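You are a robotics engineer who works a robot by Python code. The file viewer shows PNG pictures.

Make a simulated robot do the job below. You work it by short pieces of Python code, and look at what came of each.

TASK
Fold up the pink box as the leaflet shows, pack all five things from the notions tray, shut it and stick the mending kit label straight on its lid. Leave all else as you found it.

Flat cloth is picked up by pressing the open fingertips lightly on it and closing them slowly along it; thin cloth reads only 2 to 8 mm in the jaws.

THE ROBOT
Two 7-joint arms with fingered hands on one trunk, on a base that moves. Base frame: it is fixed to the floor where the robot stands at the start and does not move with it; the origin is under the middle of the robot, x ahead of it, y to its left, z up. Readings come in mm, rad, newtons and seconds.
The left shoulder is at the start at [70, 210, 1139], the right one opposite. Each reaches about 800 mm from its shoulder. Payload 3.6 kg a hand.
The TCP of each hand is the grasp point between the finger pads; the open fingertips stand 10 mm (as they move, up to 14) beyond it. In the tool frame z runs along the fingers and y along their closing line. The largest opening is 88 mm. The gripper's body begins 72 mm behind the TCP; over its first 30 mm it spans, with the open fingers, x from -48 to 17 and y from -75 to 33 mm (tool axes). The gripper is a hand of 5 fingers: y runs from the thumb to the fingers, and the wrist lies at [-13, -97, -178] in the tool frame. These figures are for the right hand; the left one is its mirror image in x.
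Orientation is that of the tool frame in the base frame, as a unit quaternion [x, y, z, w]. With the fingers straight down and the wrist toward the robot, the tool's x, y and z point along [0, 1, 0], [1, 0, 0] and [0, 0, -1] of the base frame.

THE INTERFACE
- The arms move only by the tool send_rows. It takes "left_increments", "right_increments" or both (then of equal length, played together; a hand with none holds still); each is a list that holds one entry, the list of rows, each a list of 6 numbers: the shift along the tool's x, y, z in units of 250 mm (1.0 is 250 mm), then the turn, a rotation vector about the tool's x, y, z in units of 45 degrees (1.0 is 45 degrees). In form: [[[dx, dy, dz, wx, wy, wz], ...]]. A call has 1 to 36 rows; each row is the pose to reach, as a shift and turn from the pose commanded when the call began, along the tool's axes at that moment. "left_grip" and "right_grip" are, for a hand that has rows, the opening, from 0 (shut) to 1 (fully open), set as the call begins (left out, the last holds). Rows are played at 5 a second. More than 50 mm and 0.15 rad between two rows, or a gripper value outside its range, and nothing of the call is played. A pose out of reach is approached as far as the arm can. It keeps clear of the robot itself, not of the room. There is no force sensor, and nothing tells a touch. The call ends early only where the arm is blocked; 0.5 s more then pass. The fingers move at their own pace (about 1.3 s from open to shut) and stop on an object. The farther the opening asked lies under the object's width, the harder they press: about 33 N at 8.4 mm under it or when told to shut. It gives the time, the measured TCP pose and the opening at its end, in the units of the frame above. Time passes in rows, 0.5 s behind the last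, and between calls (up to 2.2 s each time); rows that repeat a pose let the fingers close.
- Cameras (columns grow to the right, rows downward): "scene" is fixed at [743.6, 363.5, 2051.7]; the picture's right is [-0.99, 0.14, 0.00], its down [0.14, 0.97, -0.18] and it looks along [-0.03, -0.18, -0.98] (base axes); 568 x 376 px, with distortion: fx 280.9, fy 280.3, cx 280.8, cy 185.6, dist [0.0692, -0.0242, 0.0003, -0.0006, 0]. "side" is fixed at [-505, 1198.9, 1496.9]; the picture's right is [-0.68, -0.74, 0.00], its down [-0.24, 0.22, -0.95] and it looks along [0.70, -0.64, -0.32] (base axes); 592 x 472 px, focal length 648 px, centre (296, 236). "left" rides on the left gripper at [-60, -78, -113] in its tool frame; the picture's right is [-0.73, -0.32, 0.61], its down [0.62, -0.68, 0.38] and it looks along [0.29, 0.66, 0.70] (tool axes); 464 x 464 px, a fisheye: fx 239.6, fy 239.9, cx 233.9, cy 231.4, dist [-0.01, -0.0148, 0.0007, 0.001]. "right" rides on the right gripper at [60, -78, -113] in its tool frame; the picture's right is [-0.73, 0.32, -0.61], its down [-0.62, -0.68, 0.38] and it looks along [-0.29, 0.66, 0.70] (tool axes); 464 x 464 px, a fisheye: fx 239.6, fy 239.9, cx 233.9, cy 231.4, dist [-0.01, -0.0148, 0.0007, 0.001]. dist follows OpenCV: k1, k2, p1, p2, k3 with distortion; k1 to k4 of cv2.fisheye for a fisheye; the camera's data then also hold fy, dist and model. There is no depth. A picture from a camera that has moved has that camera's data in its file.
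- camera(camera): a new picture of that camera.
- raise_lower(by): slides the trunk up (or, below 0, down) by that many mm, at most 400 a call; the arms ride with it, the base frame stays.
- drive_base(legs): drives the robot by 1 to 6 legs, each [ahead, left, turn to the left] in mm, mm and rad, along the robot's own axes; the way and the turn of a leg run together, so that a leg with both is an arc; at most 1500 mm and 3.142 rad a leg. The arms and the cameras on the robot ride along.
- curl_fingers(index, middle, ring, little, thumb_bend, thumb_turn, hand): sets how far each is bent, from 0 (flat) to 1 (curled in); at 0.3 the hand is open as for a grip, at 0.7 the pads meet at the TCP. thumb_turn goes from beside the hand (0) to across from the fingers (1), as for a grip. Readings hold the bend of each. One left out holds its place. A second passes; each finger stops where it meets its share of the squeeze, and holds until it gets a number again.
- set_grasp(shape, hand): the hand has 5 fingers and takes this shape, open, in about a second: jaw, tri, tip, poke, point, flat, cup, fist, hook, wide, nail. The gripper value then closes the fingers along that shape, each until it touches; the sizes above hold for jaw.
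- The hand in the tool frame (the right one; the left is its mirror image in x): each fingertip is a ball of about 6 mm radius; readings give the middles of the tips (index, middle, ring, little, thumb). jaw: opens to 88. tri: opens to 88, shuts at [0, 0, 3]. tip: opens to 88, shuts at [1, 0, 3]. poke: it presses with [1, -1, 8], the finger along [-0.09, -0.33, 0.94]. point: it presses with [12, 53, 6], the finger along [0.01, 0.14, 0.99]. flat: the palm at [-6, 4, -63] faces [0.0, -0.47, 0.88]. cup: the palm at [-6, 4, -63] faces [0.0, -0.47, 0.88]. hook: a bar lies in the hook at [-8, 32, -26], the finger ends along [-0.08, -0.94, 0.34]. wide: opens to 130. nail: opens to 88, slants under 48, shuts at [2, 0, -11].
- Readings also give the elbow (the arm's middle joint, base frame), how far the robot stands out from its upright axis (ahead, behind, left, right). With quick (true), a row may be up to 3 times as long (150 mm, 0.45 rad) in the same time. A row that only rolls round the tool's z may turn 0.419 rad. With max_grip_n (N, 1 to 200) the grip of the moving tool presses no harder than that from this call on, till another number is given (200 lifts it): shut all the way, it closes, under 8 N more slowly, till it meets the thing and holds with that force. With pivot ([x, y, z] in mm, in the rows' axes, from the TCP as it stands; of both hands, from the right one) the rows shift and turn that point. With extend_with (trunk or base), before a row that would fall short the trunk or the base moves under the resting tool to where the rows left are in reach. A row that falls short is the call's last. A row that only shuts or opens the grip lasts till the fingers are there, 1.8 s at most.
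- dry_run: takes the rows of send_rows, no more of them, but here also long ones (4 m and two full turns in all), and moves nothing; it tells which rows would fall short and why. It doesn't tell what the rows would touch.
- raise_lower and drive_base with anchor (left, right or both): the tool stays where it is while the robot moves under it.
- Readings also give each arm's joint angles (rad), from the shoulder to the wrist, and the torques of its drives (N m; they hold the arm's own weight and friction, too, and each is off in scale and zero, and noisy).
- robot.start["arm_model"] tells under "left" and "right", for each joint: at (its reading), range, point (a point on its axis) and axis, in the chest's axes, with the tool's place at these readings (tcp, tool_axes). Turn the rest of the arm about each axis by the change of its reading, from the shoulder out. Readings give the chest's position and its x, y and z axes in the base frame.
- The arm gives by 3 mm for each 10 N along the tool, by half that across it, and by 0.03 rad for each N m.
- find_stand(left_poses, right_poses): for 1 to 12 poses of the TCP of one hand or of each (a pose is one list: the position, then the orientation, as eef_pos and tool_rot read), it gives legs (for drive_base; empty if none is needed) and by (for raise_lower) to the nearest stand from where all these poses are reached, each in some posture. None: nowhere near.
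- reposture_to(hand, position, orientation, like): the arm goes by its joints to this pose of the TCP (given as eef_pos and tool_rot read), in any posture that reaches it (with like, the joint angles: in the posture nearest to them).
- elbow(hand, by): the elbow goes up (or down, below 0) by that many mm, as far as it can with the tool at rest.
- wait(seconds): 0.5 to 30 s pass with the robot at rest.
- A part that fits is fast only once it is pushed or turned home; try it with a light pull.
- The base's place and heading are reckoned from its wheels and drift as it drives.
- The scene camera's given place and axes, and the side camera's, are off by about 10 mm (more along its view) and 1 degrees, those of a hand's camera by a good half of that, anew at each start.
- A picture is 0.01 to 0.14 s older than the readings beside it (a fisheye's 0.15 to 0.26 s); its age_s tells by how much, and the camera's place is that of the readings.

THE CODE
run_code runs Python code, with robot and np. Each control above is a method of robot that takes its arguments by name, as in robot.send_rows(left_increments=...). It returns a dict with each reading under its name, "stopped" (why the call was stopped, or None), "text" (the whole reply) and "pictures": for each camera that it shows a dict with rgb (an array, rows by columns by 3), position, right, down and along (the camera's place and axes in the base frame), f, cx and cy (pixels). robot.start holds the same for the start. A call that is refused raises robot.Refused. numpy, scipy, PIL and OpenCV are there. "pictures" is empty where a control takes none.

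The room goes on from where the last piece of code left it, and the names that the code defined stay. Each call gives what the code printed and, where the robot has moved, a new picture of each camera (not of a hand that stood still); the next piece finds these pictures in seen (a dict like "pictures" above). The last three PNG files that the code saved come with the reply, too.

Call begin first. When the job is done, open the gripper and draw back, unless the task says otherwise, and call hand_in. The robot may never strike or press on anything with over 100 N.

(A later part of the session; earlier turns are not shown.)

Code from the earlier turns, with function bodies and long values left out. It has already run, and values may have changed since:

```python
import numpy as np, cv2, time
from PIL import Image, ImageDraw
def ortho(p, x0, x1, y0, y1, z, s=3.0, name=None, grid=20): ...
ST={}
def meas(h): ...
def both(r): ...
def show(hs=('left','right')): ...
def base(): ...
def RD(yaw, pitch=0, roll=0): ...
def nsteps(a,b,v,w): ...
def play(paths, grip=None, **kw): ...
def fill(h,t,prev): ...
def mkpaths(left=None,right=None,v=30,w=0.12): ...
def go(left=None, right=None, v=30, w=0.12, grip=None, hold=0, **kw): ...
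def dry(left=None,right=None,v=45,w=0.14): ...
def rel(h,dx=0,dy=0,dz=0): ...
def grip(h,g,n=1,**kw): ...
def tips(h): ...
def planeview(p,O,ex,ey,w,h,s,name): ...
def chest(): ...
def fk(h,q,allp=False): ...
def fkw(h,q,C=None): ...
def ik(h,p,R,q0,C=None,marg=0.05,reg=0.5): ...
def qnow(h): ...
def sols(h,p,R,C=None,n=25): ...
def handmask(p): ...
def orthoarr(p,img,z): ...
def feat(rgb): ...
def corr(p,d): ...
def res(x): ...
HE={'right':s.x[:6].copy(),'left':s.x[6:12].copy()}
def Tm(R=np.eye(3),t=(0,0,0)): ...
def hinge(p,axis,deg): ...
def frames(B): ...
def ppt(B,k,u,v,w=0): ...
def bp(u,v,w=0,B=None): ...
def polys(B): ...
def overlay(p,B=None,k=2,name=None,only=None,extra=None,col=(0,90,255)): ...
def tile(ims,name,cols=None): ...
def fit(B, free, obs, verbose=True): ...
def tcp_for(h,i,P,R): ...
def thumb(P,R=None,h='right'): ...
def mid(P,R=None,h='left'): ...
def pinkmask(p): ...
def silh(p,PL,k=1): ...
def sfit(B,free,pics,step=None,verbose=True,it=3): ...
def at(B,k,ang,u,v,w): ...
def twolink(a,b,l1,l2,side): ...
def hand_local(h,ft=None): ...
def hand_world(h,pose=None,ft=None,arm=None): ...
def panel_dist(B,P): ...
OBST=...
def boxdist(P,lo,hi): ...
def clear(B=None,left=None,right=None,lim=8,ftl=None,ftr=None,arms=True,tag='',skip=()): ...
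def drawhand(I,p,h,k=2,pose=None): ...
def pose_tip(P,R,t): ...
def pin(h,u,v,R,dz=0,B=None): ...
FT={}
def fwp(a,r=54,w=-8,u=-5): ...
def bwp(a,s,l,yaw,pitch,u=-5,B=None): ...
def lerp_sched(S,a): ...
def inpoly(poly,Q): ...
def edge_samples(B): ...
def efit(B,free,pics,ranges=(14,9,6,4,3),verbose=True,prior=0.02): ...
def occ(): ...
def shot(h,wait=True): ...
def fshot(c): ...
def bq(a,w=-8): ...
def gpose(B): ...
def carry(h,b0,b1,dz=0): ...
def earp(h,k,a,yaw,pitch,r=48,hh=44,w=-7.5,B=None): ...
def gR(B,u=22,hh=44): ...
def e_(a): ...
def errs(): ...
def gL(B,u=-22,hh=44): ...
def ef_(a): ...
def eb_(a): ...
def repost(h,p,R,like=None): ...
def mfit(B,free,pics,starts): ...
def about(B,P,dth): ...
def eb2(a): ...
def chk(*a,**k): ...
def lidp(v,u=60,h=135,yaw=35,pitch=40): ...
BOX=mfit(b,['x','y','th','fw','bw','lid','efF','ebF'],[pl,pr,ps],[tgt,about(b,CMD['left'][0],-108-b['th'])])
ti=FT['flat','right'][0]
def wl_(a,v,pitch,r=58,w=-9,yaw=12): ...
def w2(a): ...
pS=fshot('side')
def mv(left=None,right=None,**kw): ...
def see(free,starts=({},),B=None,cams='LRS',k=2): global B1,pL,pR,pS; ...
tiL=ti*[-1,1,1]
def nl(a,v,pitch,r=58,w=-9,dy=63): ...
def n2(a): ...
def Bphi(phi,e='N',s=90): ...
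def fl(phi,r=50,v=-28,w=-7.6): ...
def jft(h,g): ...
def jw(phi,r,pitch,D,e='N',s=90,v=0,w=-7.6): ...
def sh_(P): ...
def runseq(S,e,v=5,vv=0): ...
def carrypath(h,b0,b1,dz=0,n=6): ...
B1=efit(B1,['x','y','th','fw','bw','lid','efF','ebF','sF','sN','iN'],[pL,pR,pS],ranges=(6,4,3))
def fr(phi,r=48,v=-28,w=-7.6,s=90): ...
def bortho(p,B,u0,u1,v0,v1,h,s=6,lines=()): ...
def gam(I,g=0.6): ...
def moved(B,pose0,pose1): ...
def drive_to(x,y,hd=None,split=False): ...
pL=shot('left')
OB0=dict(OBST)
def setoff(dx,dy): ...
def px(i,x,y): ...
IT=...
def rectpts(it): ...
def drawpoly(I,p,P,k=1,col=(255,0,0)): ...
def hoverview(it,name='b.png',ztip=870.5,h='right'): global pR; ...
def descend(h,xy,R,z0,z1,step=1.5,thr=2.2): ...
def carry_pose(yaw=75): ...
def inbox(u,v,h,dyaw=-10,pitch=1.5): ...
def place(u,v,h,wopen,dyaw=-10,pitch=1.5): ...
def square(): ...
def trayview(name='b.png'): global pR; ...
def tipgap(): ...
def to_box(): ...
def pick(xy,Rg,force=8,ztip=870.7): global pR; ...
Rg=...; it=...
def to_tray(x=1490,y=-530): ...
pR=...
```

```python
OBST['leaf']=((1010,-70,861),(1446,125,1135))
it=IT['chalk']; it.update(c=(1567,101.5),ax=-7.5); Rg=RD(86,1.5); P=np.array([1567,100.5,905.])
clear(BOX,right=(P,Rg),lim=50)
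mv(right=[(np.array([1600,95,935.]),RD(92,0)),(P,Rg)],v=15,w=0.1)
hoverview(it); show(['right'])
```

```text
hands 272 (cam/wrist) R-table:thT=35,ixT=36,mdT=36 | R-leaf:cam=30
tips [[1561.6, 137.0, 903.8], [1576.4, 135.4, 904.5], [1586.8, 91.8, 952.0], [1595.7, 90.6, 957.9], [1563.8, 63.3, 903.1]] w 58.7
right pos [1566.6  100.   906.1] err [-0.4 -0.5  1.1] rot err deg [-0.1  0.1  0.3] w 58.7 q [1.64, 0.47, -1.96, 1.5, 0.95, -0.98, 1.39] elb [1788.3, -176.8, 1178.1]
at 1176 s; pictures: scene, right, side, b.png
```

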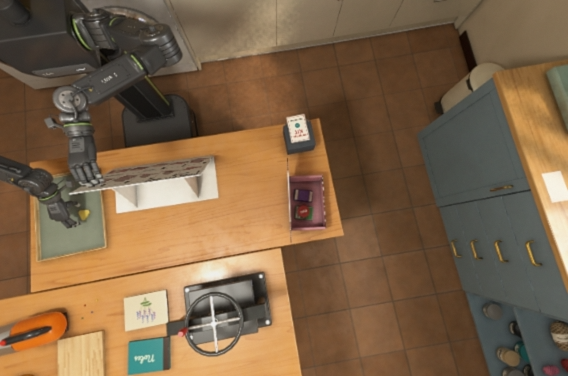

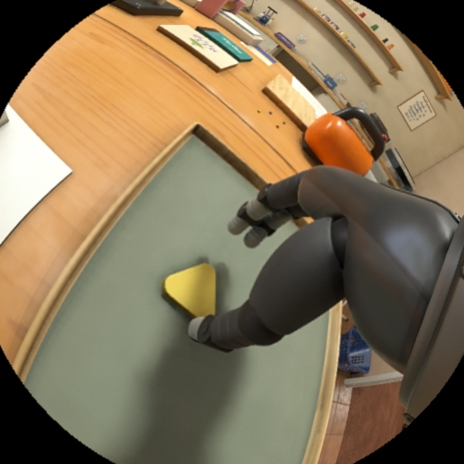

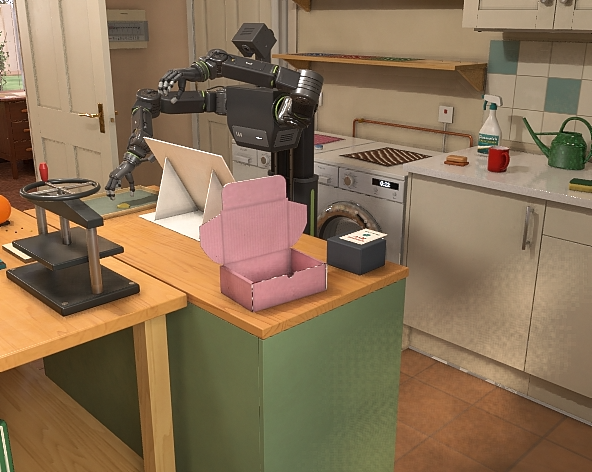

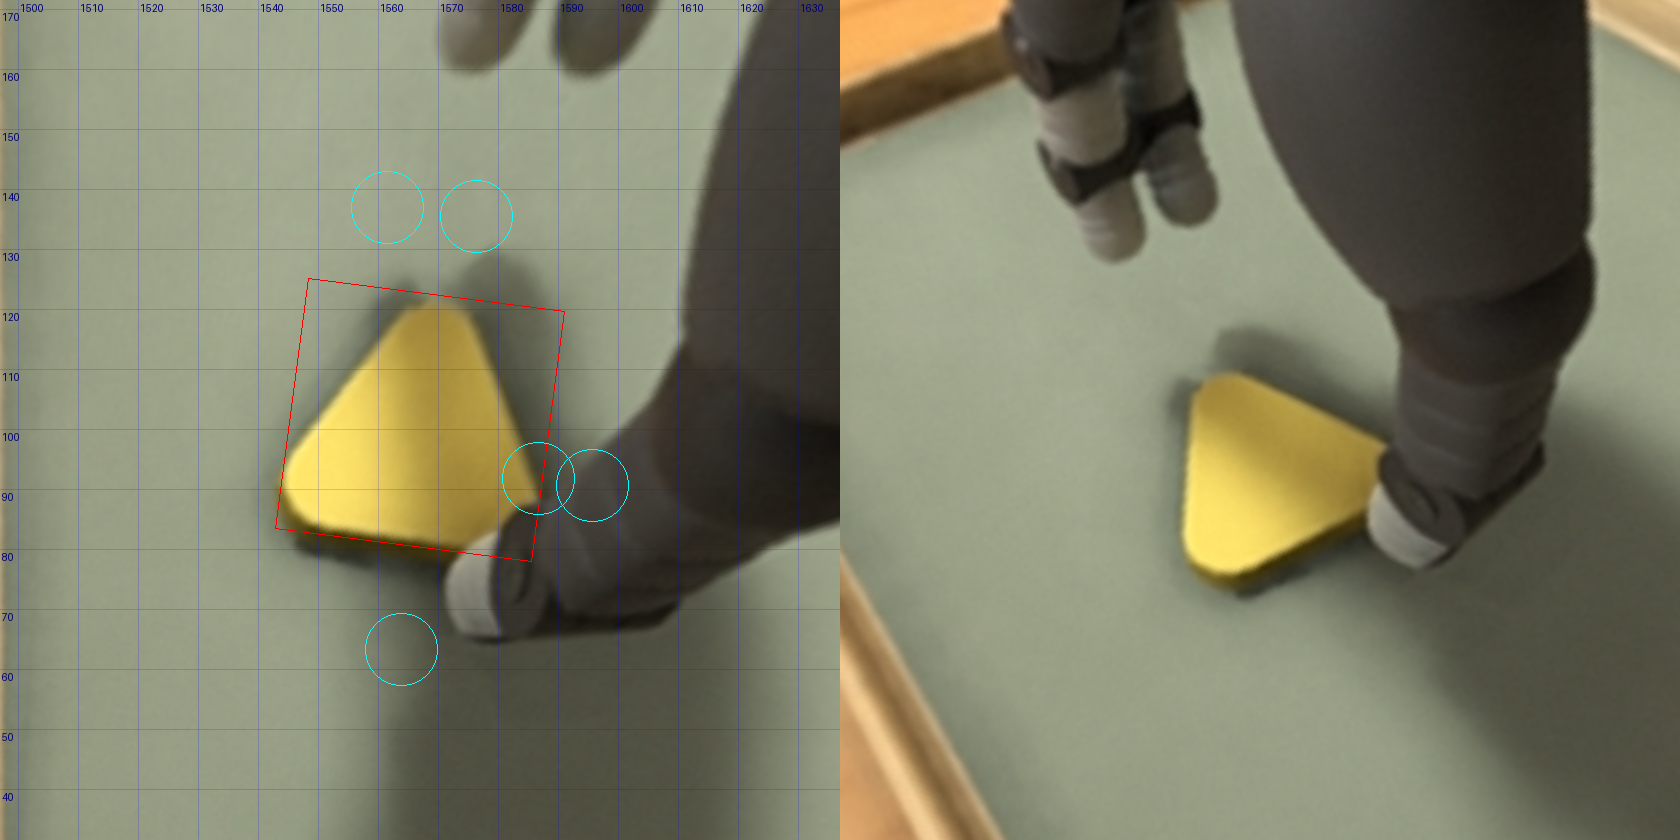

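```python
pick((1567.4,101.0),Rg,force=6); show(['right'])
```

```text
[(884.0, 881.6, -0.1), (879.0, 876.1, -0.6), (875.2, 872.1, -0.8), (874.3, 871.7, -0.3), (873.5, 871.3, 0.4)] [1567.8  101.4  873.9]
gap 44.3 [[1562.1, 116.4, 871.3], [1577.4, 116.6, 871.0], [1566.0, 72.4, 869.9]]
gap 44.3
right pos [1566.8  101.8  896.9] err [-0.5  1.2 -1.6] rot err deg [-0.   0.   0.3] w 29.9 q [1.61, 0.47, -1.94, 1.48, 0.93, -0.98, 1.39] elb [1788.5, -177.6, 1171.6]
at 1185 s; pictures: scene, right, side, b.png
```

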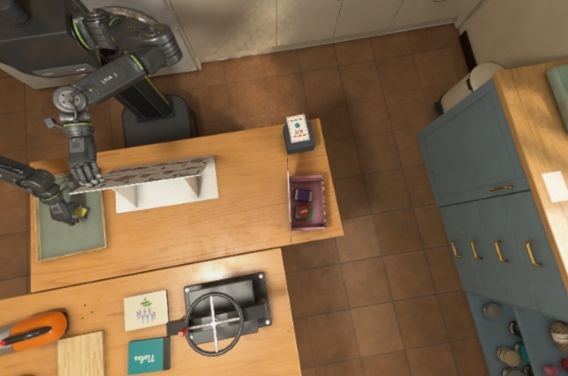

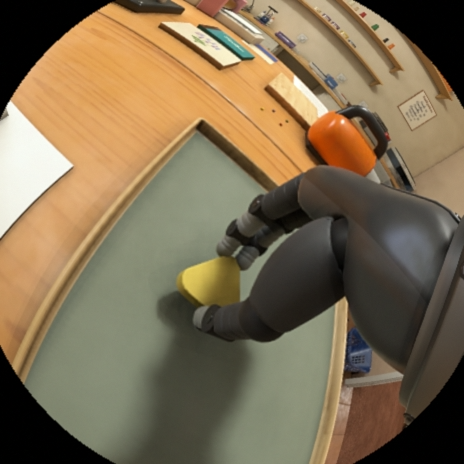

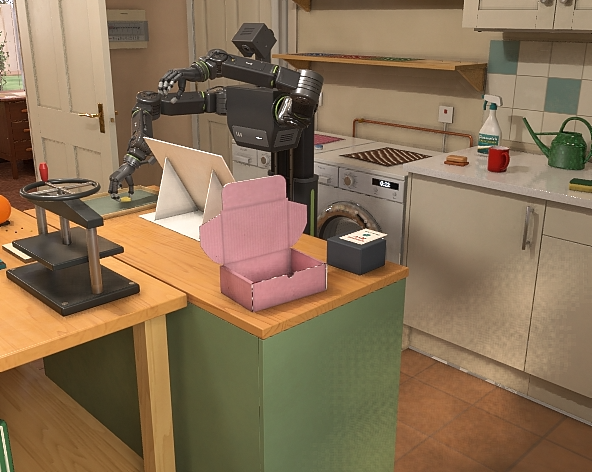

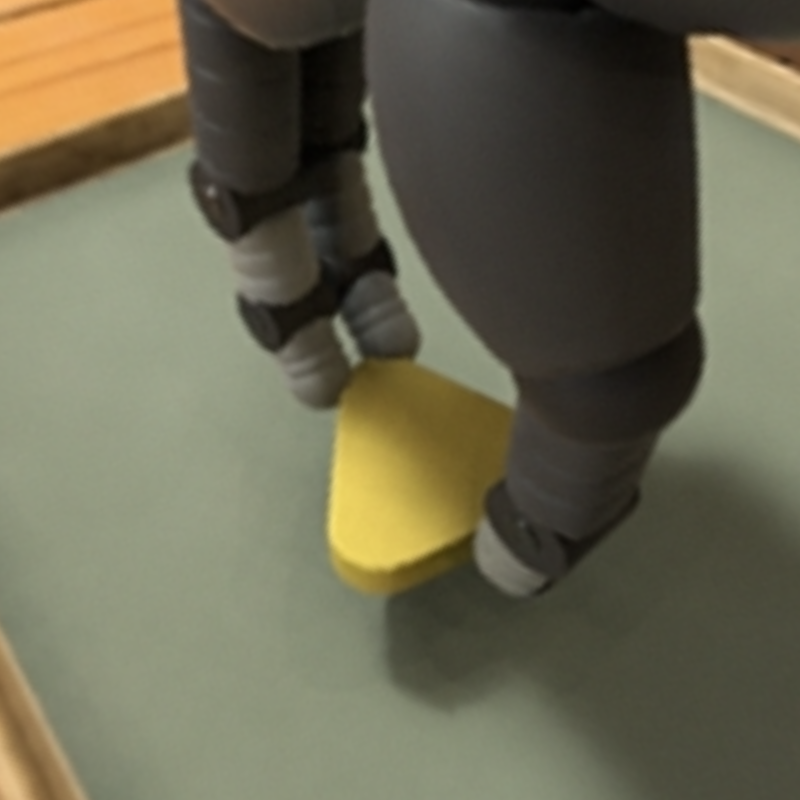

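```python
mv(right=[rel('right',dx=60,dz=30)],v=12)
if to_box() and B1['score']>170 and tipgap()>41:
    clear(BOX,right=inbox(24,7,23),lim=15,skip=('table','base'))
    if place(24,7,23,48):
        see(['x','y','th'],[{}],cams='R'); BOX.update({k:B1[k] for k in ('x','y','th')})
        gam(bortho(pR,BOX,-110,110,-75,75,15,4),0.75).save('b.png'); IT['chalk']['done']=True
show()
```

```text
gap 46.8
t 1197.7 base [549.6, -494.0, 1.567] chest [551.5, -492.8, 1394.9] out [654.0, 267.0, 493.0, 477.0] trunk [-930.0, 10.0]
gap 46.8
t 1203.3 base [191.8, -488.3, 1.56] chest [196.1, -487.1, 1394.5] out [654.0, 267.0, 490.0, 565.0] trunk [-929.0, 11.0]
t 1205.7 base [193.7, -337.7, 1.561] chest [198.0, -338.6, 1394.2] out [653.0, 267.0, 492.0, 562.0] trunk [-929.0, 11.0]
gap 45.5
hand in box frame [ 42. -61. 372.]
gap 44.8
{'x': 648.4, 'y': 239.7, 'th': -99.2} 228.0
 hands 539 (cam/cam) R-lid:lt0=15
err [0.4 1.8 3. ] w 28.6 tips [[5.8, 2.1, 22.3], [8.0, 16.9, 23.8], [30.4, 27.0, 81.3], [32.6, 36.7, 85.5], [52.0, 2.3, 22.0]]
{'x': 649.4, 'y': 241.0, 'th': -99.4} 222.0
left pos [  18.3  282.2 1269.6] err [ 0.1  0.8 -2. ] rot err deg [-0.1  0.1 -0.1] w 34.2 q [2.16, 0.86, -1.7, 1.81, 0.95, -1.07, 1.12] elb [-224.5, -76.5, 1285.4]
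right pos [ 618.4  205.3 1012.9] err [ 1.1  1.1 -0.1] rot err deg [-0.1 -0.2 -0.1] w 48.4 q [2.03, 1.29, -2.05, 1.78, 1.15, -1.07, 0.94] elb [698.5, -173.5, 1203.1]
at 1220 s; pictures: scene, right, left, side, a.png, b.png
```

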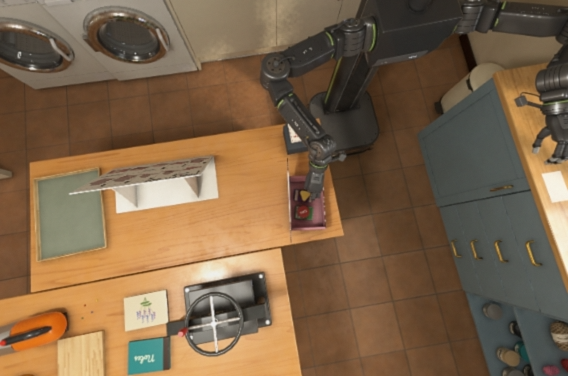

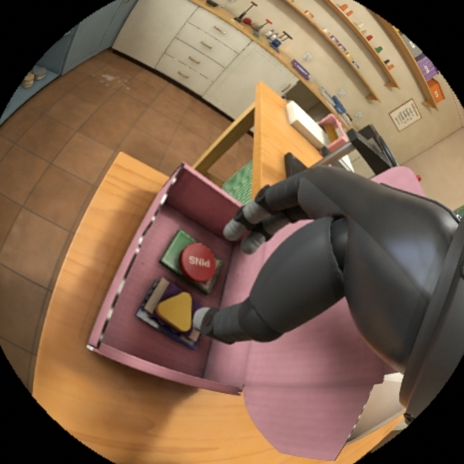

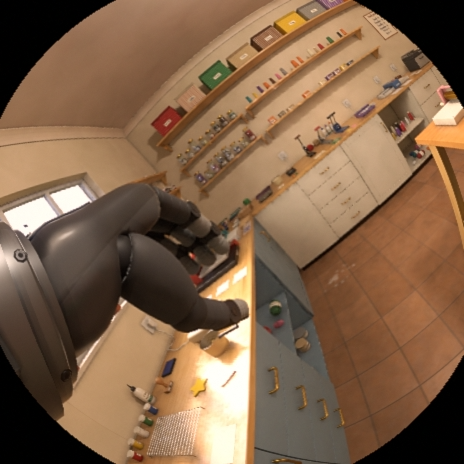

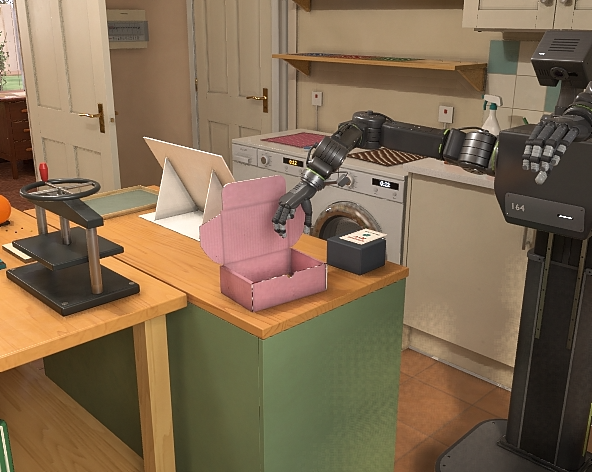

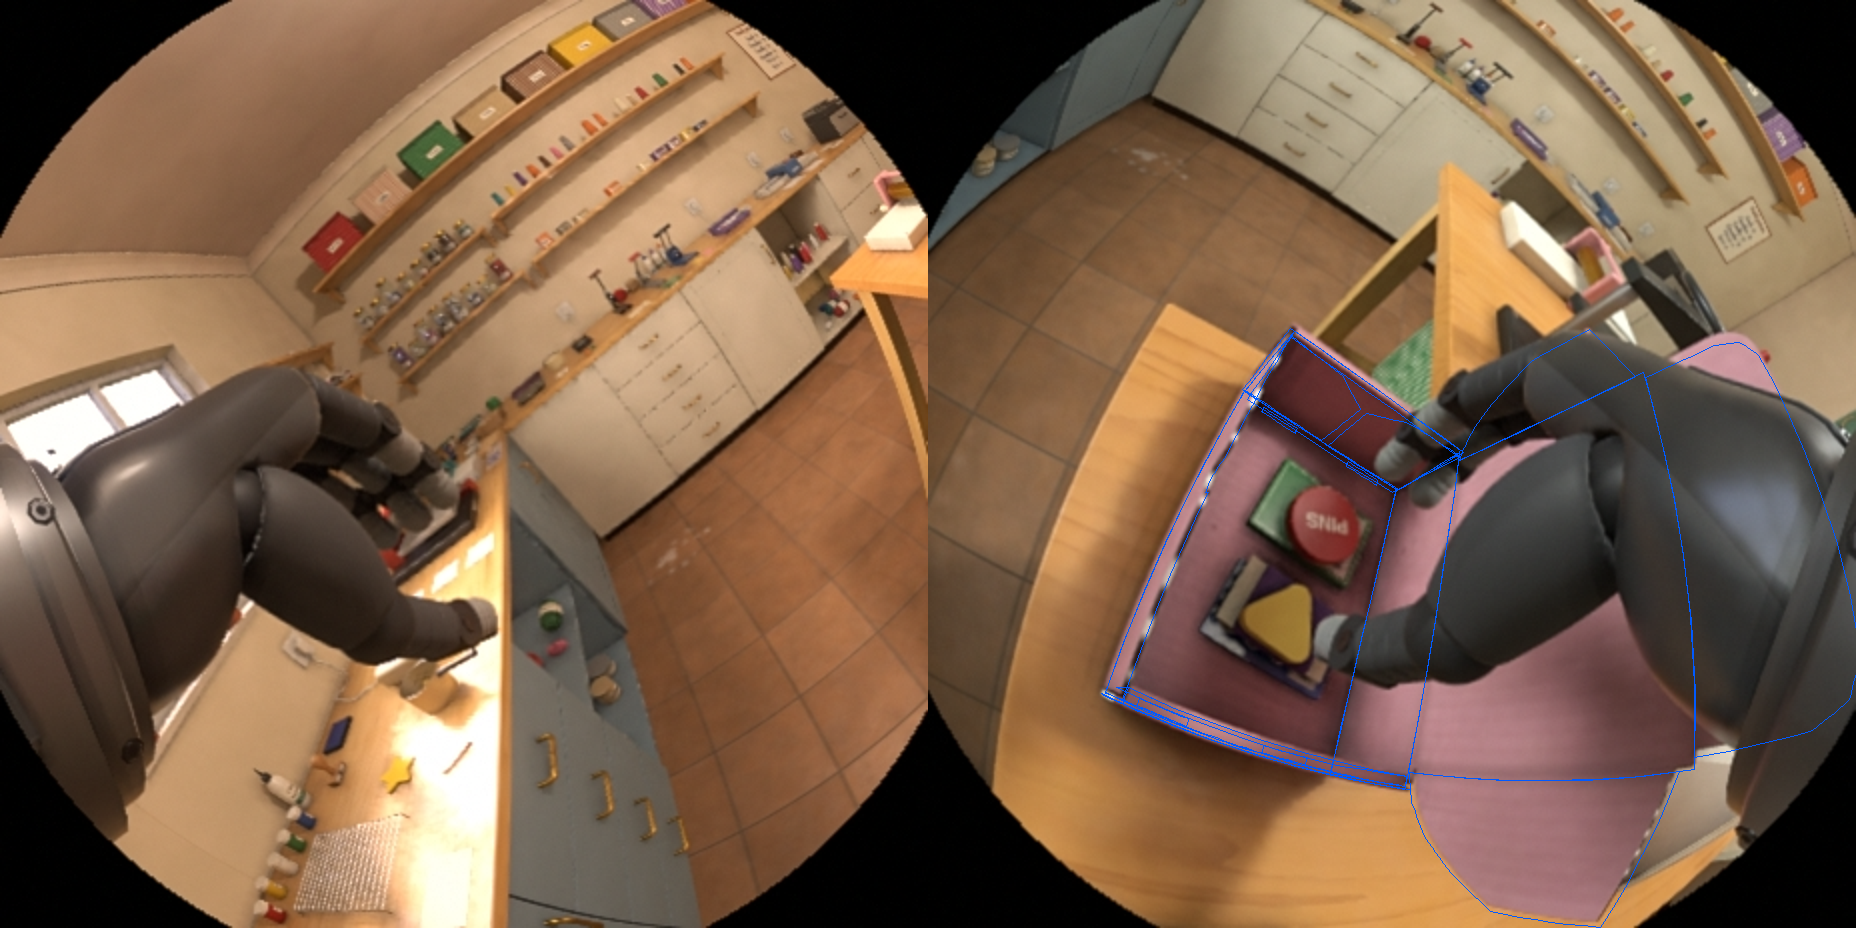

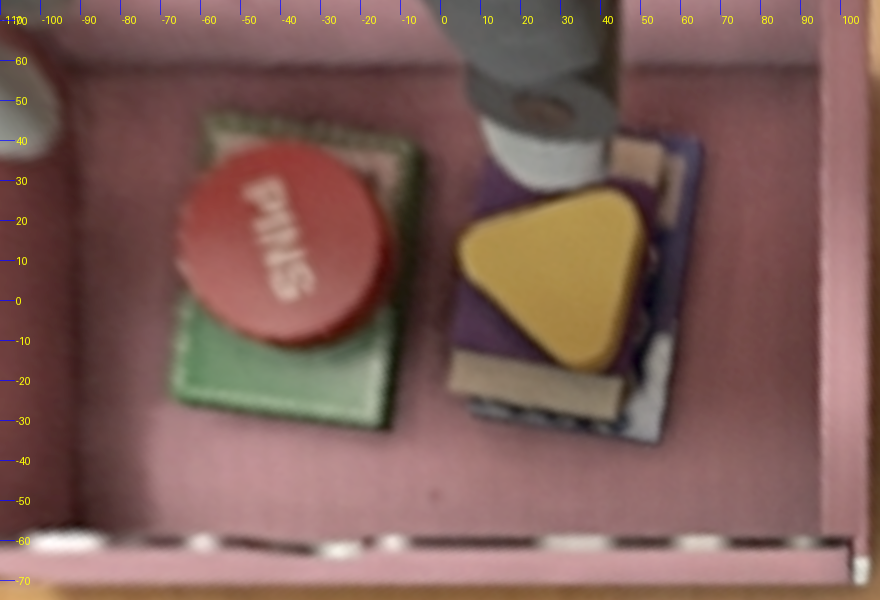

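```python
import pickle
X,Y,H=ST['robot x, y, heading']
if mv(right=[(np.array([X+170,Y+500,1015.]),RD(100,5))],v=20):
    both(robot.raise_lower(by=225))
    mv(left=[(np.array([X-170,Y+500,1245.]),RD(80,5))],v=25)
    show()
    drive_to(110,-340)
    hd=np.radians(BOX['th']+90)
    both(robot.drive_base(legs=[[0,0,float(hd-ST['robot x, y, heading'][2])]])); base()
    drive_to(105,330,hd)
    see(['x','y','th'],[{},dict(x=BOX['x']-20),dict(y=BOX['y']+20),dict(x=BOX['x']+20),dict(y=BOX['y']-20)],cams='LR')
show()
```

```text
left pos [  25.1  161.5 1246.1] err [ 1.4 -0.8  1.1] rot err deg [0.3 0.1 0.2] w 34.2 q [1.91, 1.04, -1.89, 2.22, 1.01, -1.1, 1.2] elb [-259.9, -93.9, 1442.4]
right pos [ 366.1  165.1 1239.9] err [0.9 1.1 0.6] rot err deg [0. 0. 0.] w 48.4 q [1.97, 0.96, -1.99, 2.19, 1.01, -1.04, 1.24] elb [646.9, -87.0, 1461.8]
t 1231.6 base [110.8, -341.3, 1.558] chest [113.2, -337.5, 1394.1] out [562.0, 267.0, 526.0, 518.0] trunk [-930.0, 10.0]
t 1236.1 base [108.7, -336.8, -0.153] chest [113.9, -341.7, 1395.7] out [562.0, 267.0, 527.0, 517.0] trunk [-930.0, 10.0]
t 1240.5 base [111.1, 337.6, -0.16] chest [112.0, 335.1, 1394.4] out [562.0, 267.0, 528.0, 516.0] trunk [-930.0, 10.0]
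{'x': 639.9, 'y': 255.9, 'th': -98.7} 561.0
left pos [ 629.2  431.  1245.7] err [-0.1 -0.4  0.1] rot err deg [0. 0. 0.] w 34.2 q [1.91, 1.03, -1.88, 2.22, 1.01, -1.1, 1.2] elb [421.7, 750.0, 1447.0]
right pos [ 583.3   93.6 1240.2] err [ 0.  -0.5  0. ] rot err deg [0. 0. 0.] w 48.4 q [1.97, 0.96, -1.99, 2.19, 1.01, -1.04, 1.24] elb [290.4, -147.4, 1460.2]
at 1241 s; pictures: scene, right, left, side, a.png
```

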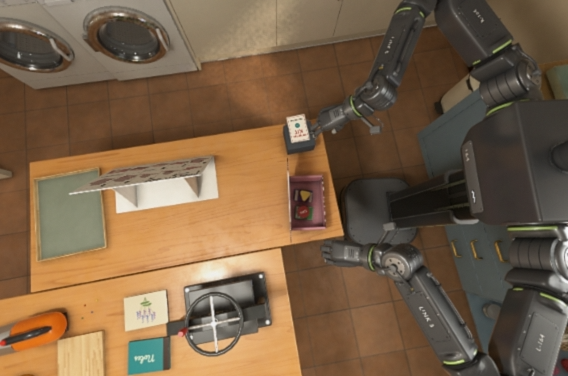

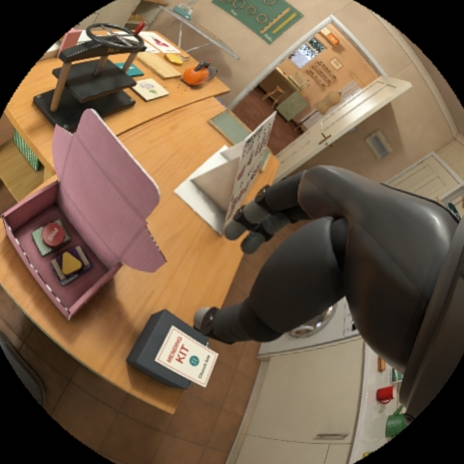

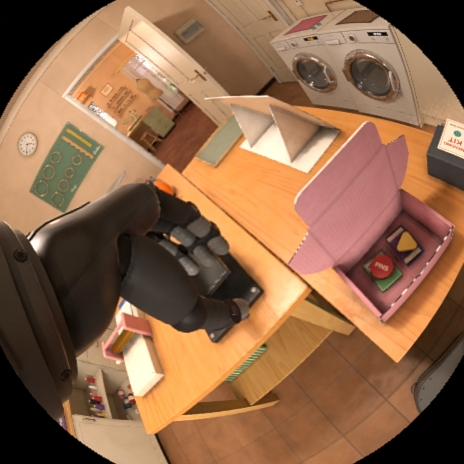

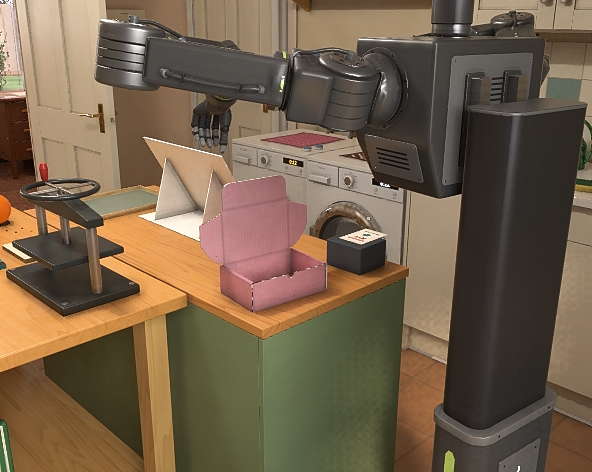

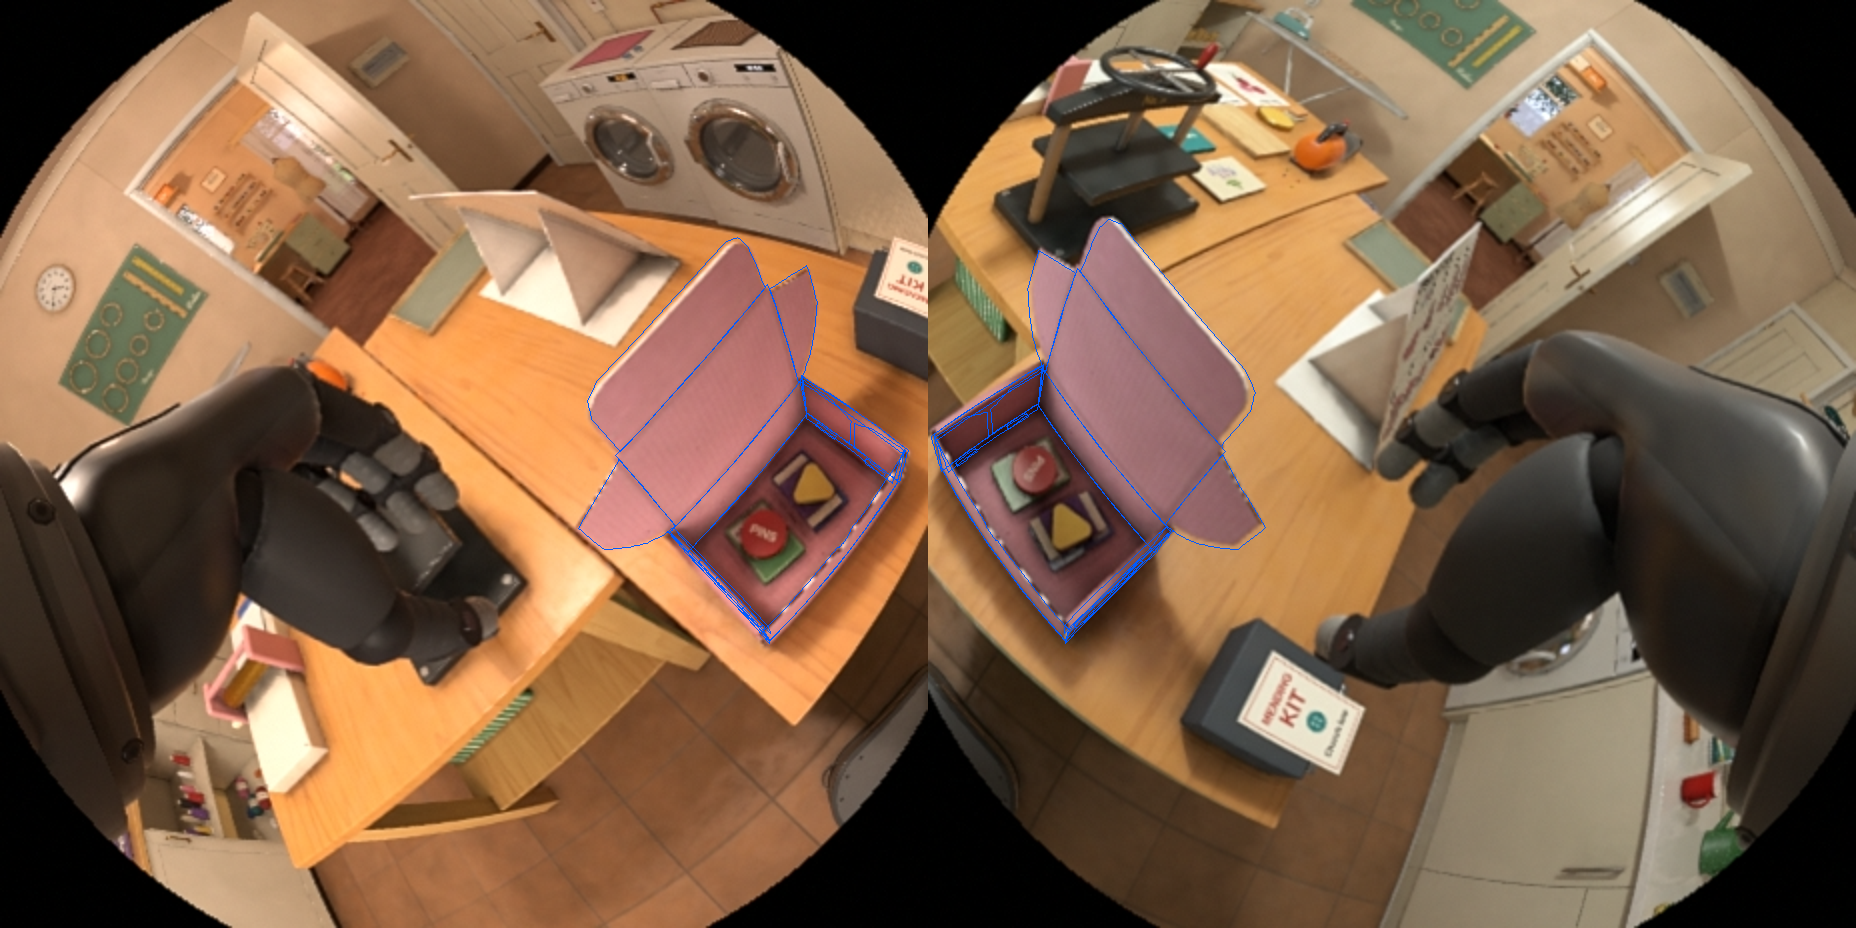

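```python
import os, glob
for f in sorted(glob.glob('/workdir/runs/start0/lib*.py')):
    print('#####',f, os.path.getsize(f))
print(BOX)
print(B1)
show()
```

```text
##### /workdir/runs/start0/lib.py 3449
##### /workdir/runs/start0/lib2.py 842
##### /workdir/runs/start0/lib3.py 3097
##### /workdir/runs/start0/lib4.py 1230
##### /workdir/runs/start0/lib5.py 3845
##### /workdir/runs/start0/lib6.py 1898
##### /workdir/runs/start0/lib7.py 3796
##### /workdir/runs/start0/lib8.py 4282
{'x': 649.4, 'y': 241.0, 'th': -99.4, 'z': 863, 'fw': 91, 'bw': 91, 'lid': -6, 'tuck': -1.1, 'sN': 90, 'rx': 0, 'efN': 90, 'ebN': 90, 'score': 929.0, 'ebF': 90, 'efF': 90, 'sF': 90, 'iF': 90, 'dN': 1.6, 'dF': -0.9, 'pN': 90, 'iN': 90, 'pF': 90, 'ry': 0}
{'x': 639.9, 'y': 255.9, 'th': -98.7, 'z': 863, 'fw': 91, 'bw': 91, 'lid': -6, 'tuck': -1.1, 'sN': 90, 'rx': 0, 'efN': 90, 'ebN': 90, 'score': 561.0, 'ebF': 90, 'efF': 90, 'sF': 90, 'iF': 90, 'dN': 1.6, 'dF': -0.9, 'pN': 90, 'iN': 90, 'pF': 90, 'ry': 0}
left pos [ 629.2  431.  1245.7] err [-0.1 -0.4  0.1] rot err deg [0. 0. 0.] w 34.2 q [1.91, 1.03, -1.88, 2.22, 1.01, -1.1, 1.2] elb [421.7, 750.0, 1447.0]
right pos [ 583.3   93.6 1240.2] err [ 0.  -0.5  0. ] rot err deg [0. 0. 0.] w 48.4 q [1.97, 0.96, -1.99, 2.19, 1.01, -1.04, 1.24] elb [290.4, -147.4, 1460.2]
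at 1241 s; pictures: none, as the robot has not moved
```

```python
for k,v in FT.items(): print(k,np.round(np.array(v)).tolist())
print(ti,tiL); print(OBST); print(OB0); print(HE); print(ST.keys())
```

```text
('poke', 'left') [[-4.0, -8.0, -3.0], [8.0, -3.0, -39.0], [21.0, -6.0, -47.0], [30.0, -7.0, -53.0], [-5.0, -3.0, -35.0]]
('poke', 'right') [[4.0, -8.0, -3.0], [-8.0, -3.0, -39.0], [-21.0, -6.0, -47.0], [-30.0, -7.0, -53.0], [5.0, -3.0, -35.0]]
('flat', 'right') [[10.0, 81.0, -20.0], [-9.0, 89.0, -16.0], [-26.0, 80.0, -18.0], [-46.0, 62.0, -28.0], [34.0, 48.0, -40.0]]
('flat', 'left') [[-10.0, 81.0, -20.0], [9.0, 89.0, -16.0], [26.0, 80.0, -18.0], [46.0, 62.0, -28.0], [-34.0, 48.0, -40.0]]
('point', 'left') [[-12.0, 53.0, -0.0], [8.0, -6.0, -48.0], [21.0, -8.0, -52.0], [31.0, -8.0, -56.0], [-15.0, 27.0, -22.0]]
('point', 'right') [[12.0, 53.0, 0.0], [-8.0, -6.0, -47.0], [-21.0, -8.0, -52.0], [-31.0, -8.0, -56.0], [15.0, 26.0, -23.0]]
[  9.8  81.  -20.1] [ -9.8  81.  -20.1]
{'table': ((np.float64(507.5), np.float64(-147.4), np.float64(0.0)), (np.float64(1761.5), np.float64(373.6), np.float64(861.0))), 'table2': ((np.float64(744.5), np.float64(382.6), np.float64(0.0)), (np.float64(2016.5), np.float64(1182.6), np.float64(861.0))), 'disp': ((np.float64(562.5), np.float64(-152.4), np.float64(861.0)), (np.float64(688.5), np.float64(0.5999999999999943), np.float64(940.0))), 'press': ((np.float64(841.5), np.float64(462.6), np.float64(861.0)), (np.float64(1176.5), np.float64(702.6), np.float64(1150.0))), 'leaf': ((1010, -70, 861), (1446, 125, 1135))}
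{'table': ((491, -130, 0), (1745, 391, 861)), 'table2': ((728, 400, 0), (2000, 1200, 861)), 'disp': ((546, -135, 861), (672, 18, 940)), 'press': ((825, 480, 861), (1160, 720, 1150)), 'leaf': ((980, -30, 861), (1400, 160, 1135))}
{'right': array([ 1.3,  4.5, 10. ,  0. ,  0. , -0. ]), 'left': array([ 5.4, -3.8, -4.1, -0. ,  0. , -0. ])}
dict_keys(['stopped', 'time_s', 'left_eef_pos', 'left_tool_rot', 'left_grip_width', 'left_shape', 'left_bend', 'left_fingertips', 'left_joint angles', 'left_joint torques', 'left_elbow', 'right_eef_pos', 'right_tool_rot', 'right_grip_width', 'right_shape', 'right_bend', 'right_fingertips', 'right_joint angles', 'right_joint torques', 'right_elbow', 'trunk travel left (down, up)', 'robot x, y, heading', 'stands out', 'chest position', 'chest axes', 'arm_model', "right joints allow a turn about the tool's z of", "left joints allow a turn about the tool's z of", 'left hand out of reach, approached as far as the arm can', 'right hand out of reach, approached as far as the arm can'])
at 1241 s; pictures: none, as the robot has not moved
```

```python
BOX=dict(B1)
see(['x','y','th','lid','tuck','dN','dF'],B=BOX,cams='LR')
tile([Image.fromarray(pS['rgb']).resize((1184,944),Image.LANCZOS)],'b.png')
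base()
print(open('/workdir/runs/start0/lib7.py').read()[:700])
```

```text
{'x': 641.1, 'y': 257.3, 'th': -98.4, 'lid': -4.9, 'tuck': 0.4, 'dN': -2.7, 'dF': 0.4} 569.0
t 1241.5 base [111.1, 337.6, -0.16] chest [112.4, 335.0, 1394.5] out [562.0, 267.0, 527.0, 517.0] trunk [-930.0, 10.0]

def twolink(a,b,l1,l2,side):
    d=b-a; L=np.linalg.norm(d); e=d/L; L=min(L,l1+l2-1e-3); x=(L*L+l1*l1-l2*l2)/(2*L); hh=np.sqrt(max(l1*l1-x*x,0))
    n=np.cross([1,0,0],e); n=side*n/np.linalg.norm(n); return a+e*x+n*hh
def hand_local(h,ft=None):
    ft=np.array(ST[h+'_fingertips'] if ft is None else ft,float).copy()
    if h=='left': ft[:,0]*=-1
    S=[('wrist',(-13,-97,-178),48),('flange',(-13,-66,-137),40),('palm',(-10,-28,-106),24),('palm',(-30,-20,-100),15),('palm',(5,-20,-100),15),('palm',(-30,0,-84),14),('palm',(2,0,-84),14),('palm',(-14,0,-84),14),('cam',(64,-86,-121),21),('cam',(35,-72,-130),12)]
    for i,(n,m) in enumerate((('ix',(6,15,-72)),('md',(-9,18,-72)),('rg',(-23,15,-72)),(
at 1242 s; pictures: scene, side, a.png, b.png
```

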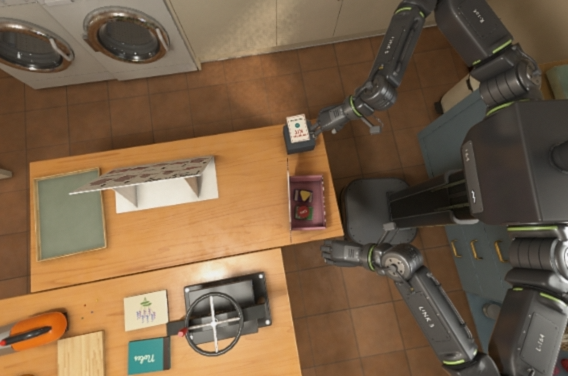

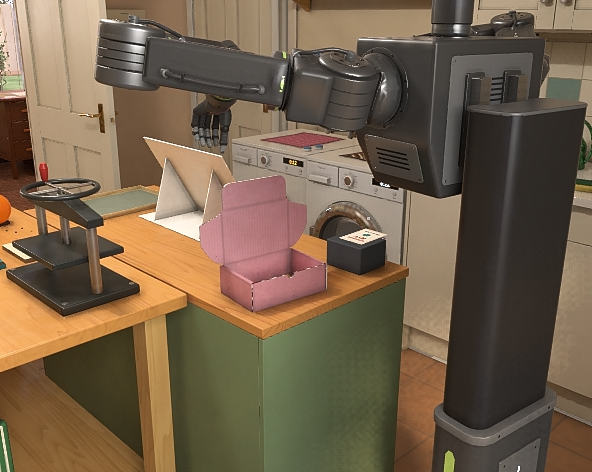

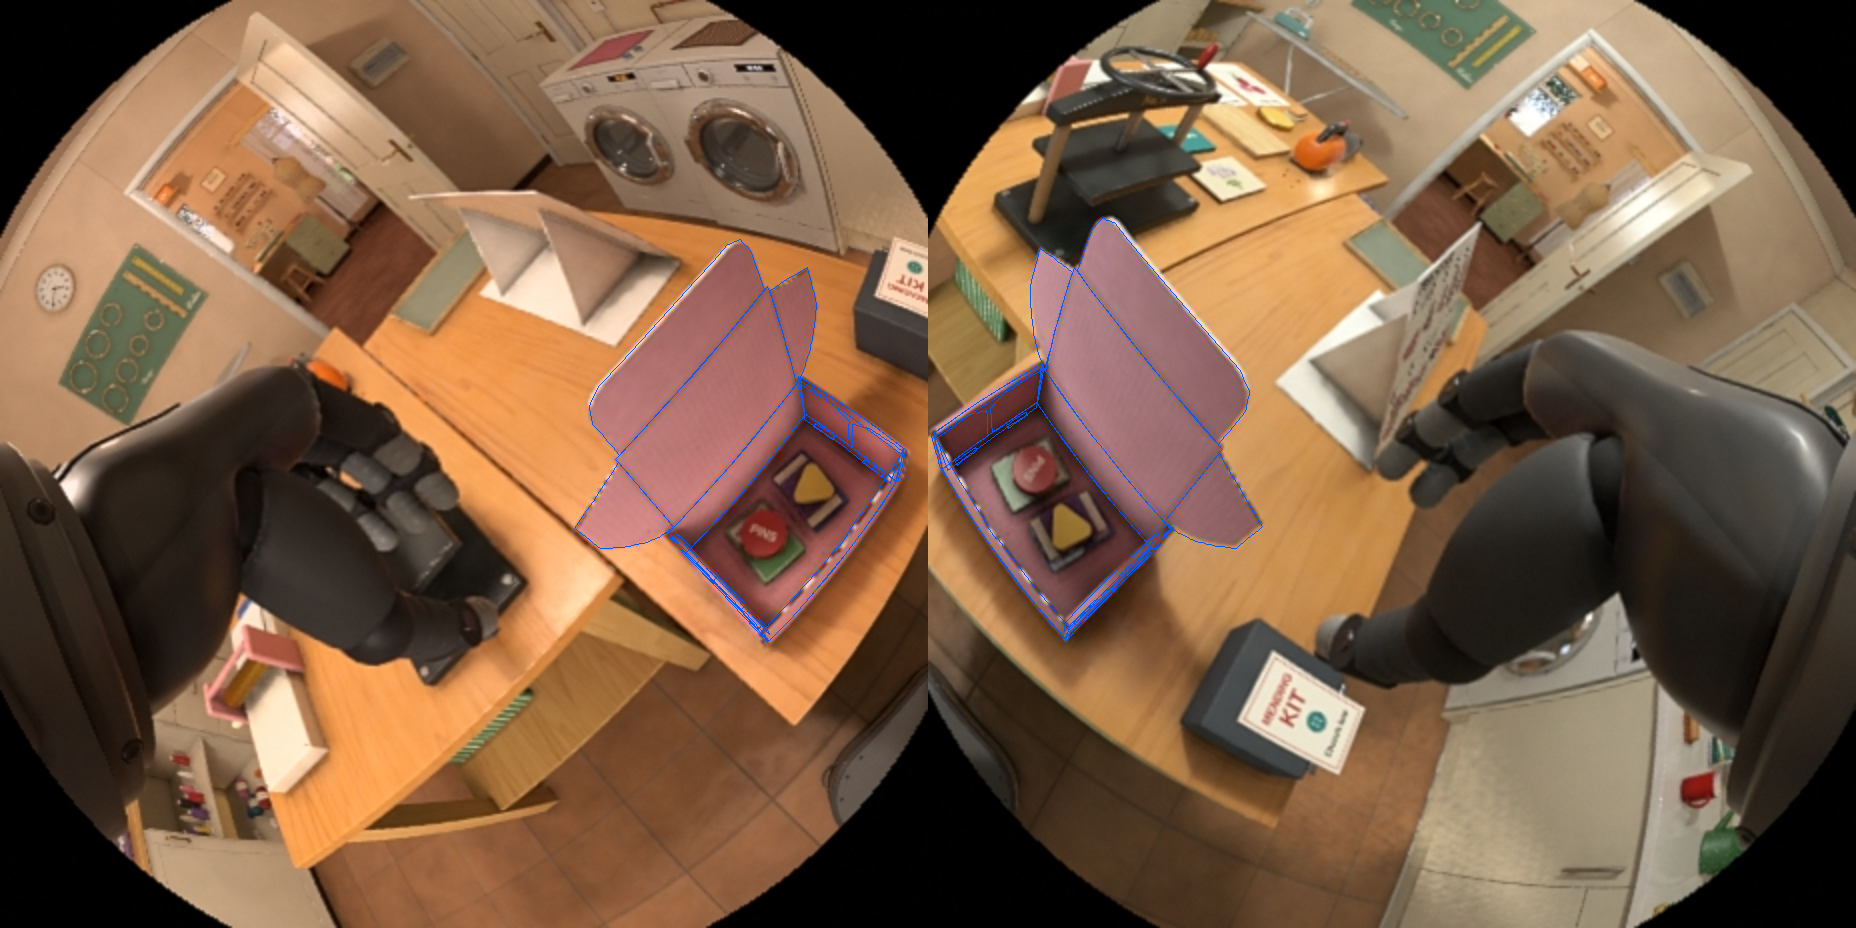

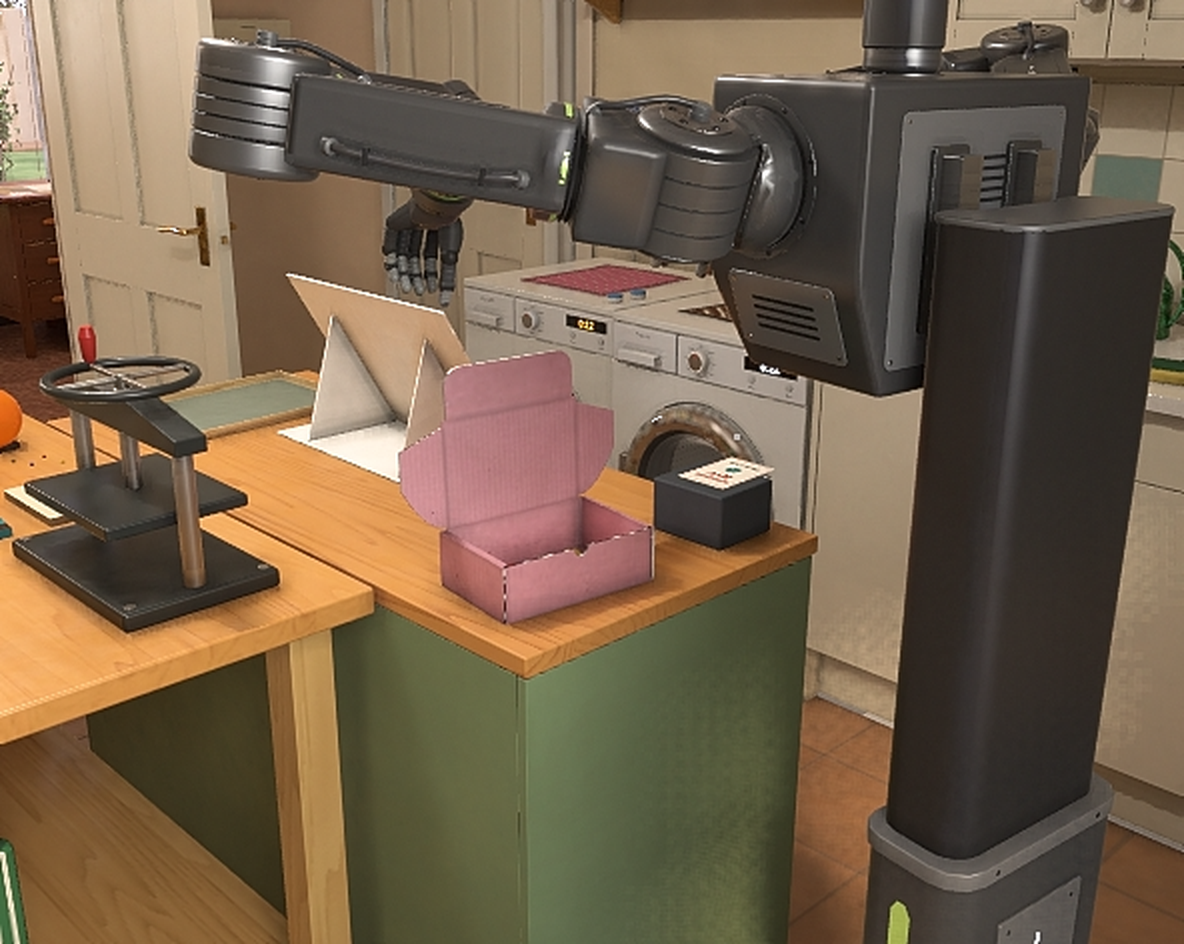

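```python
BOX=dict(B1)
a=ortho(pR,440,800,-200,120,938,s=3); b=ortho(pR,440,800,-200,120,861,s=3); c=ortho(pL,440,1000,200,700,861,s=2)
tile([a,b],'a.png'); c.save('b.png')
```

```text
at 1242 s; pictures: b.png
```

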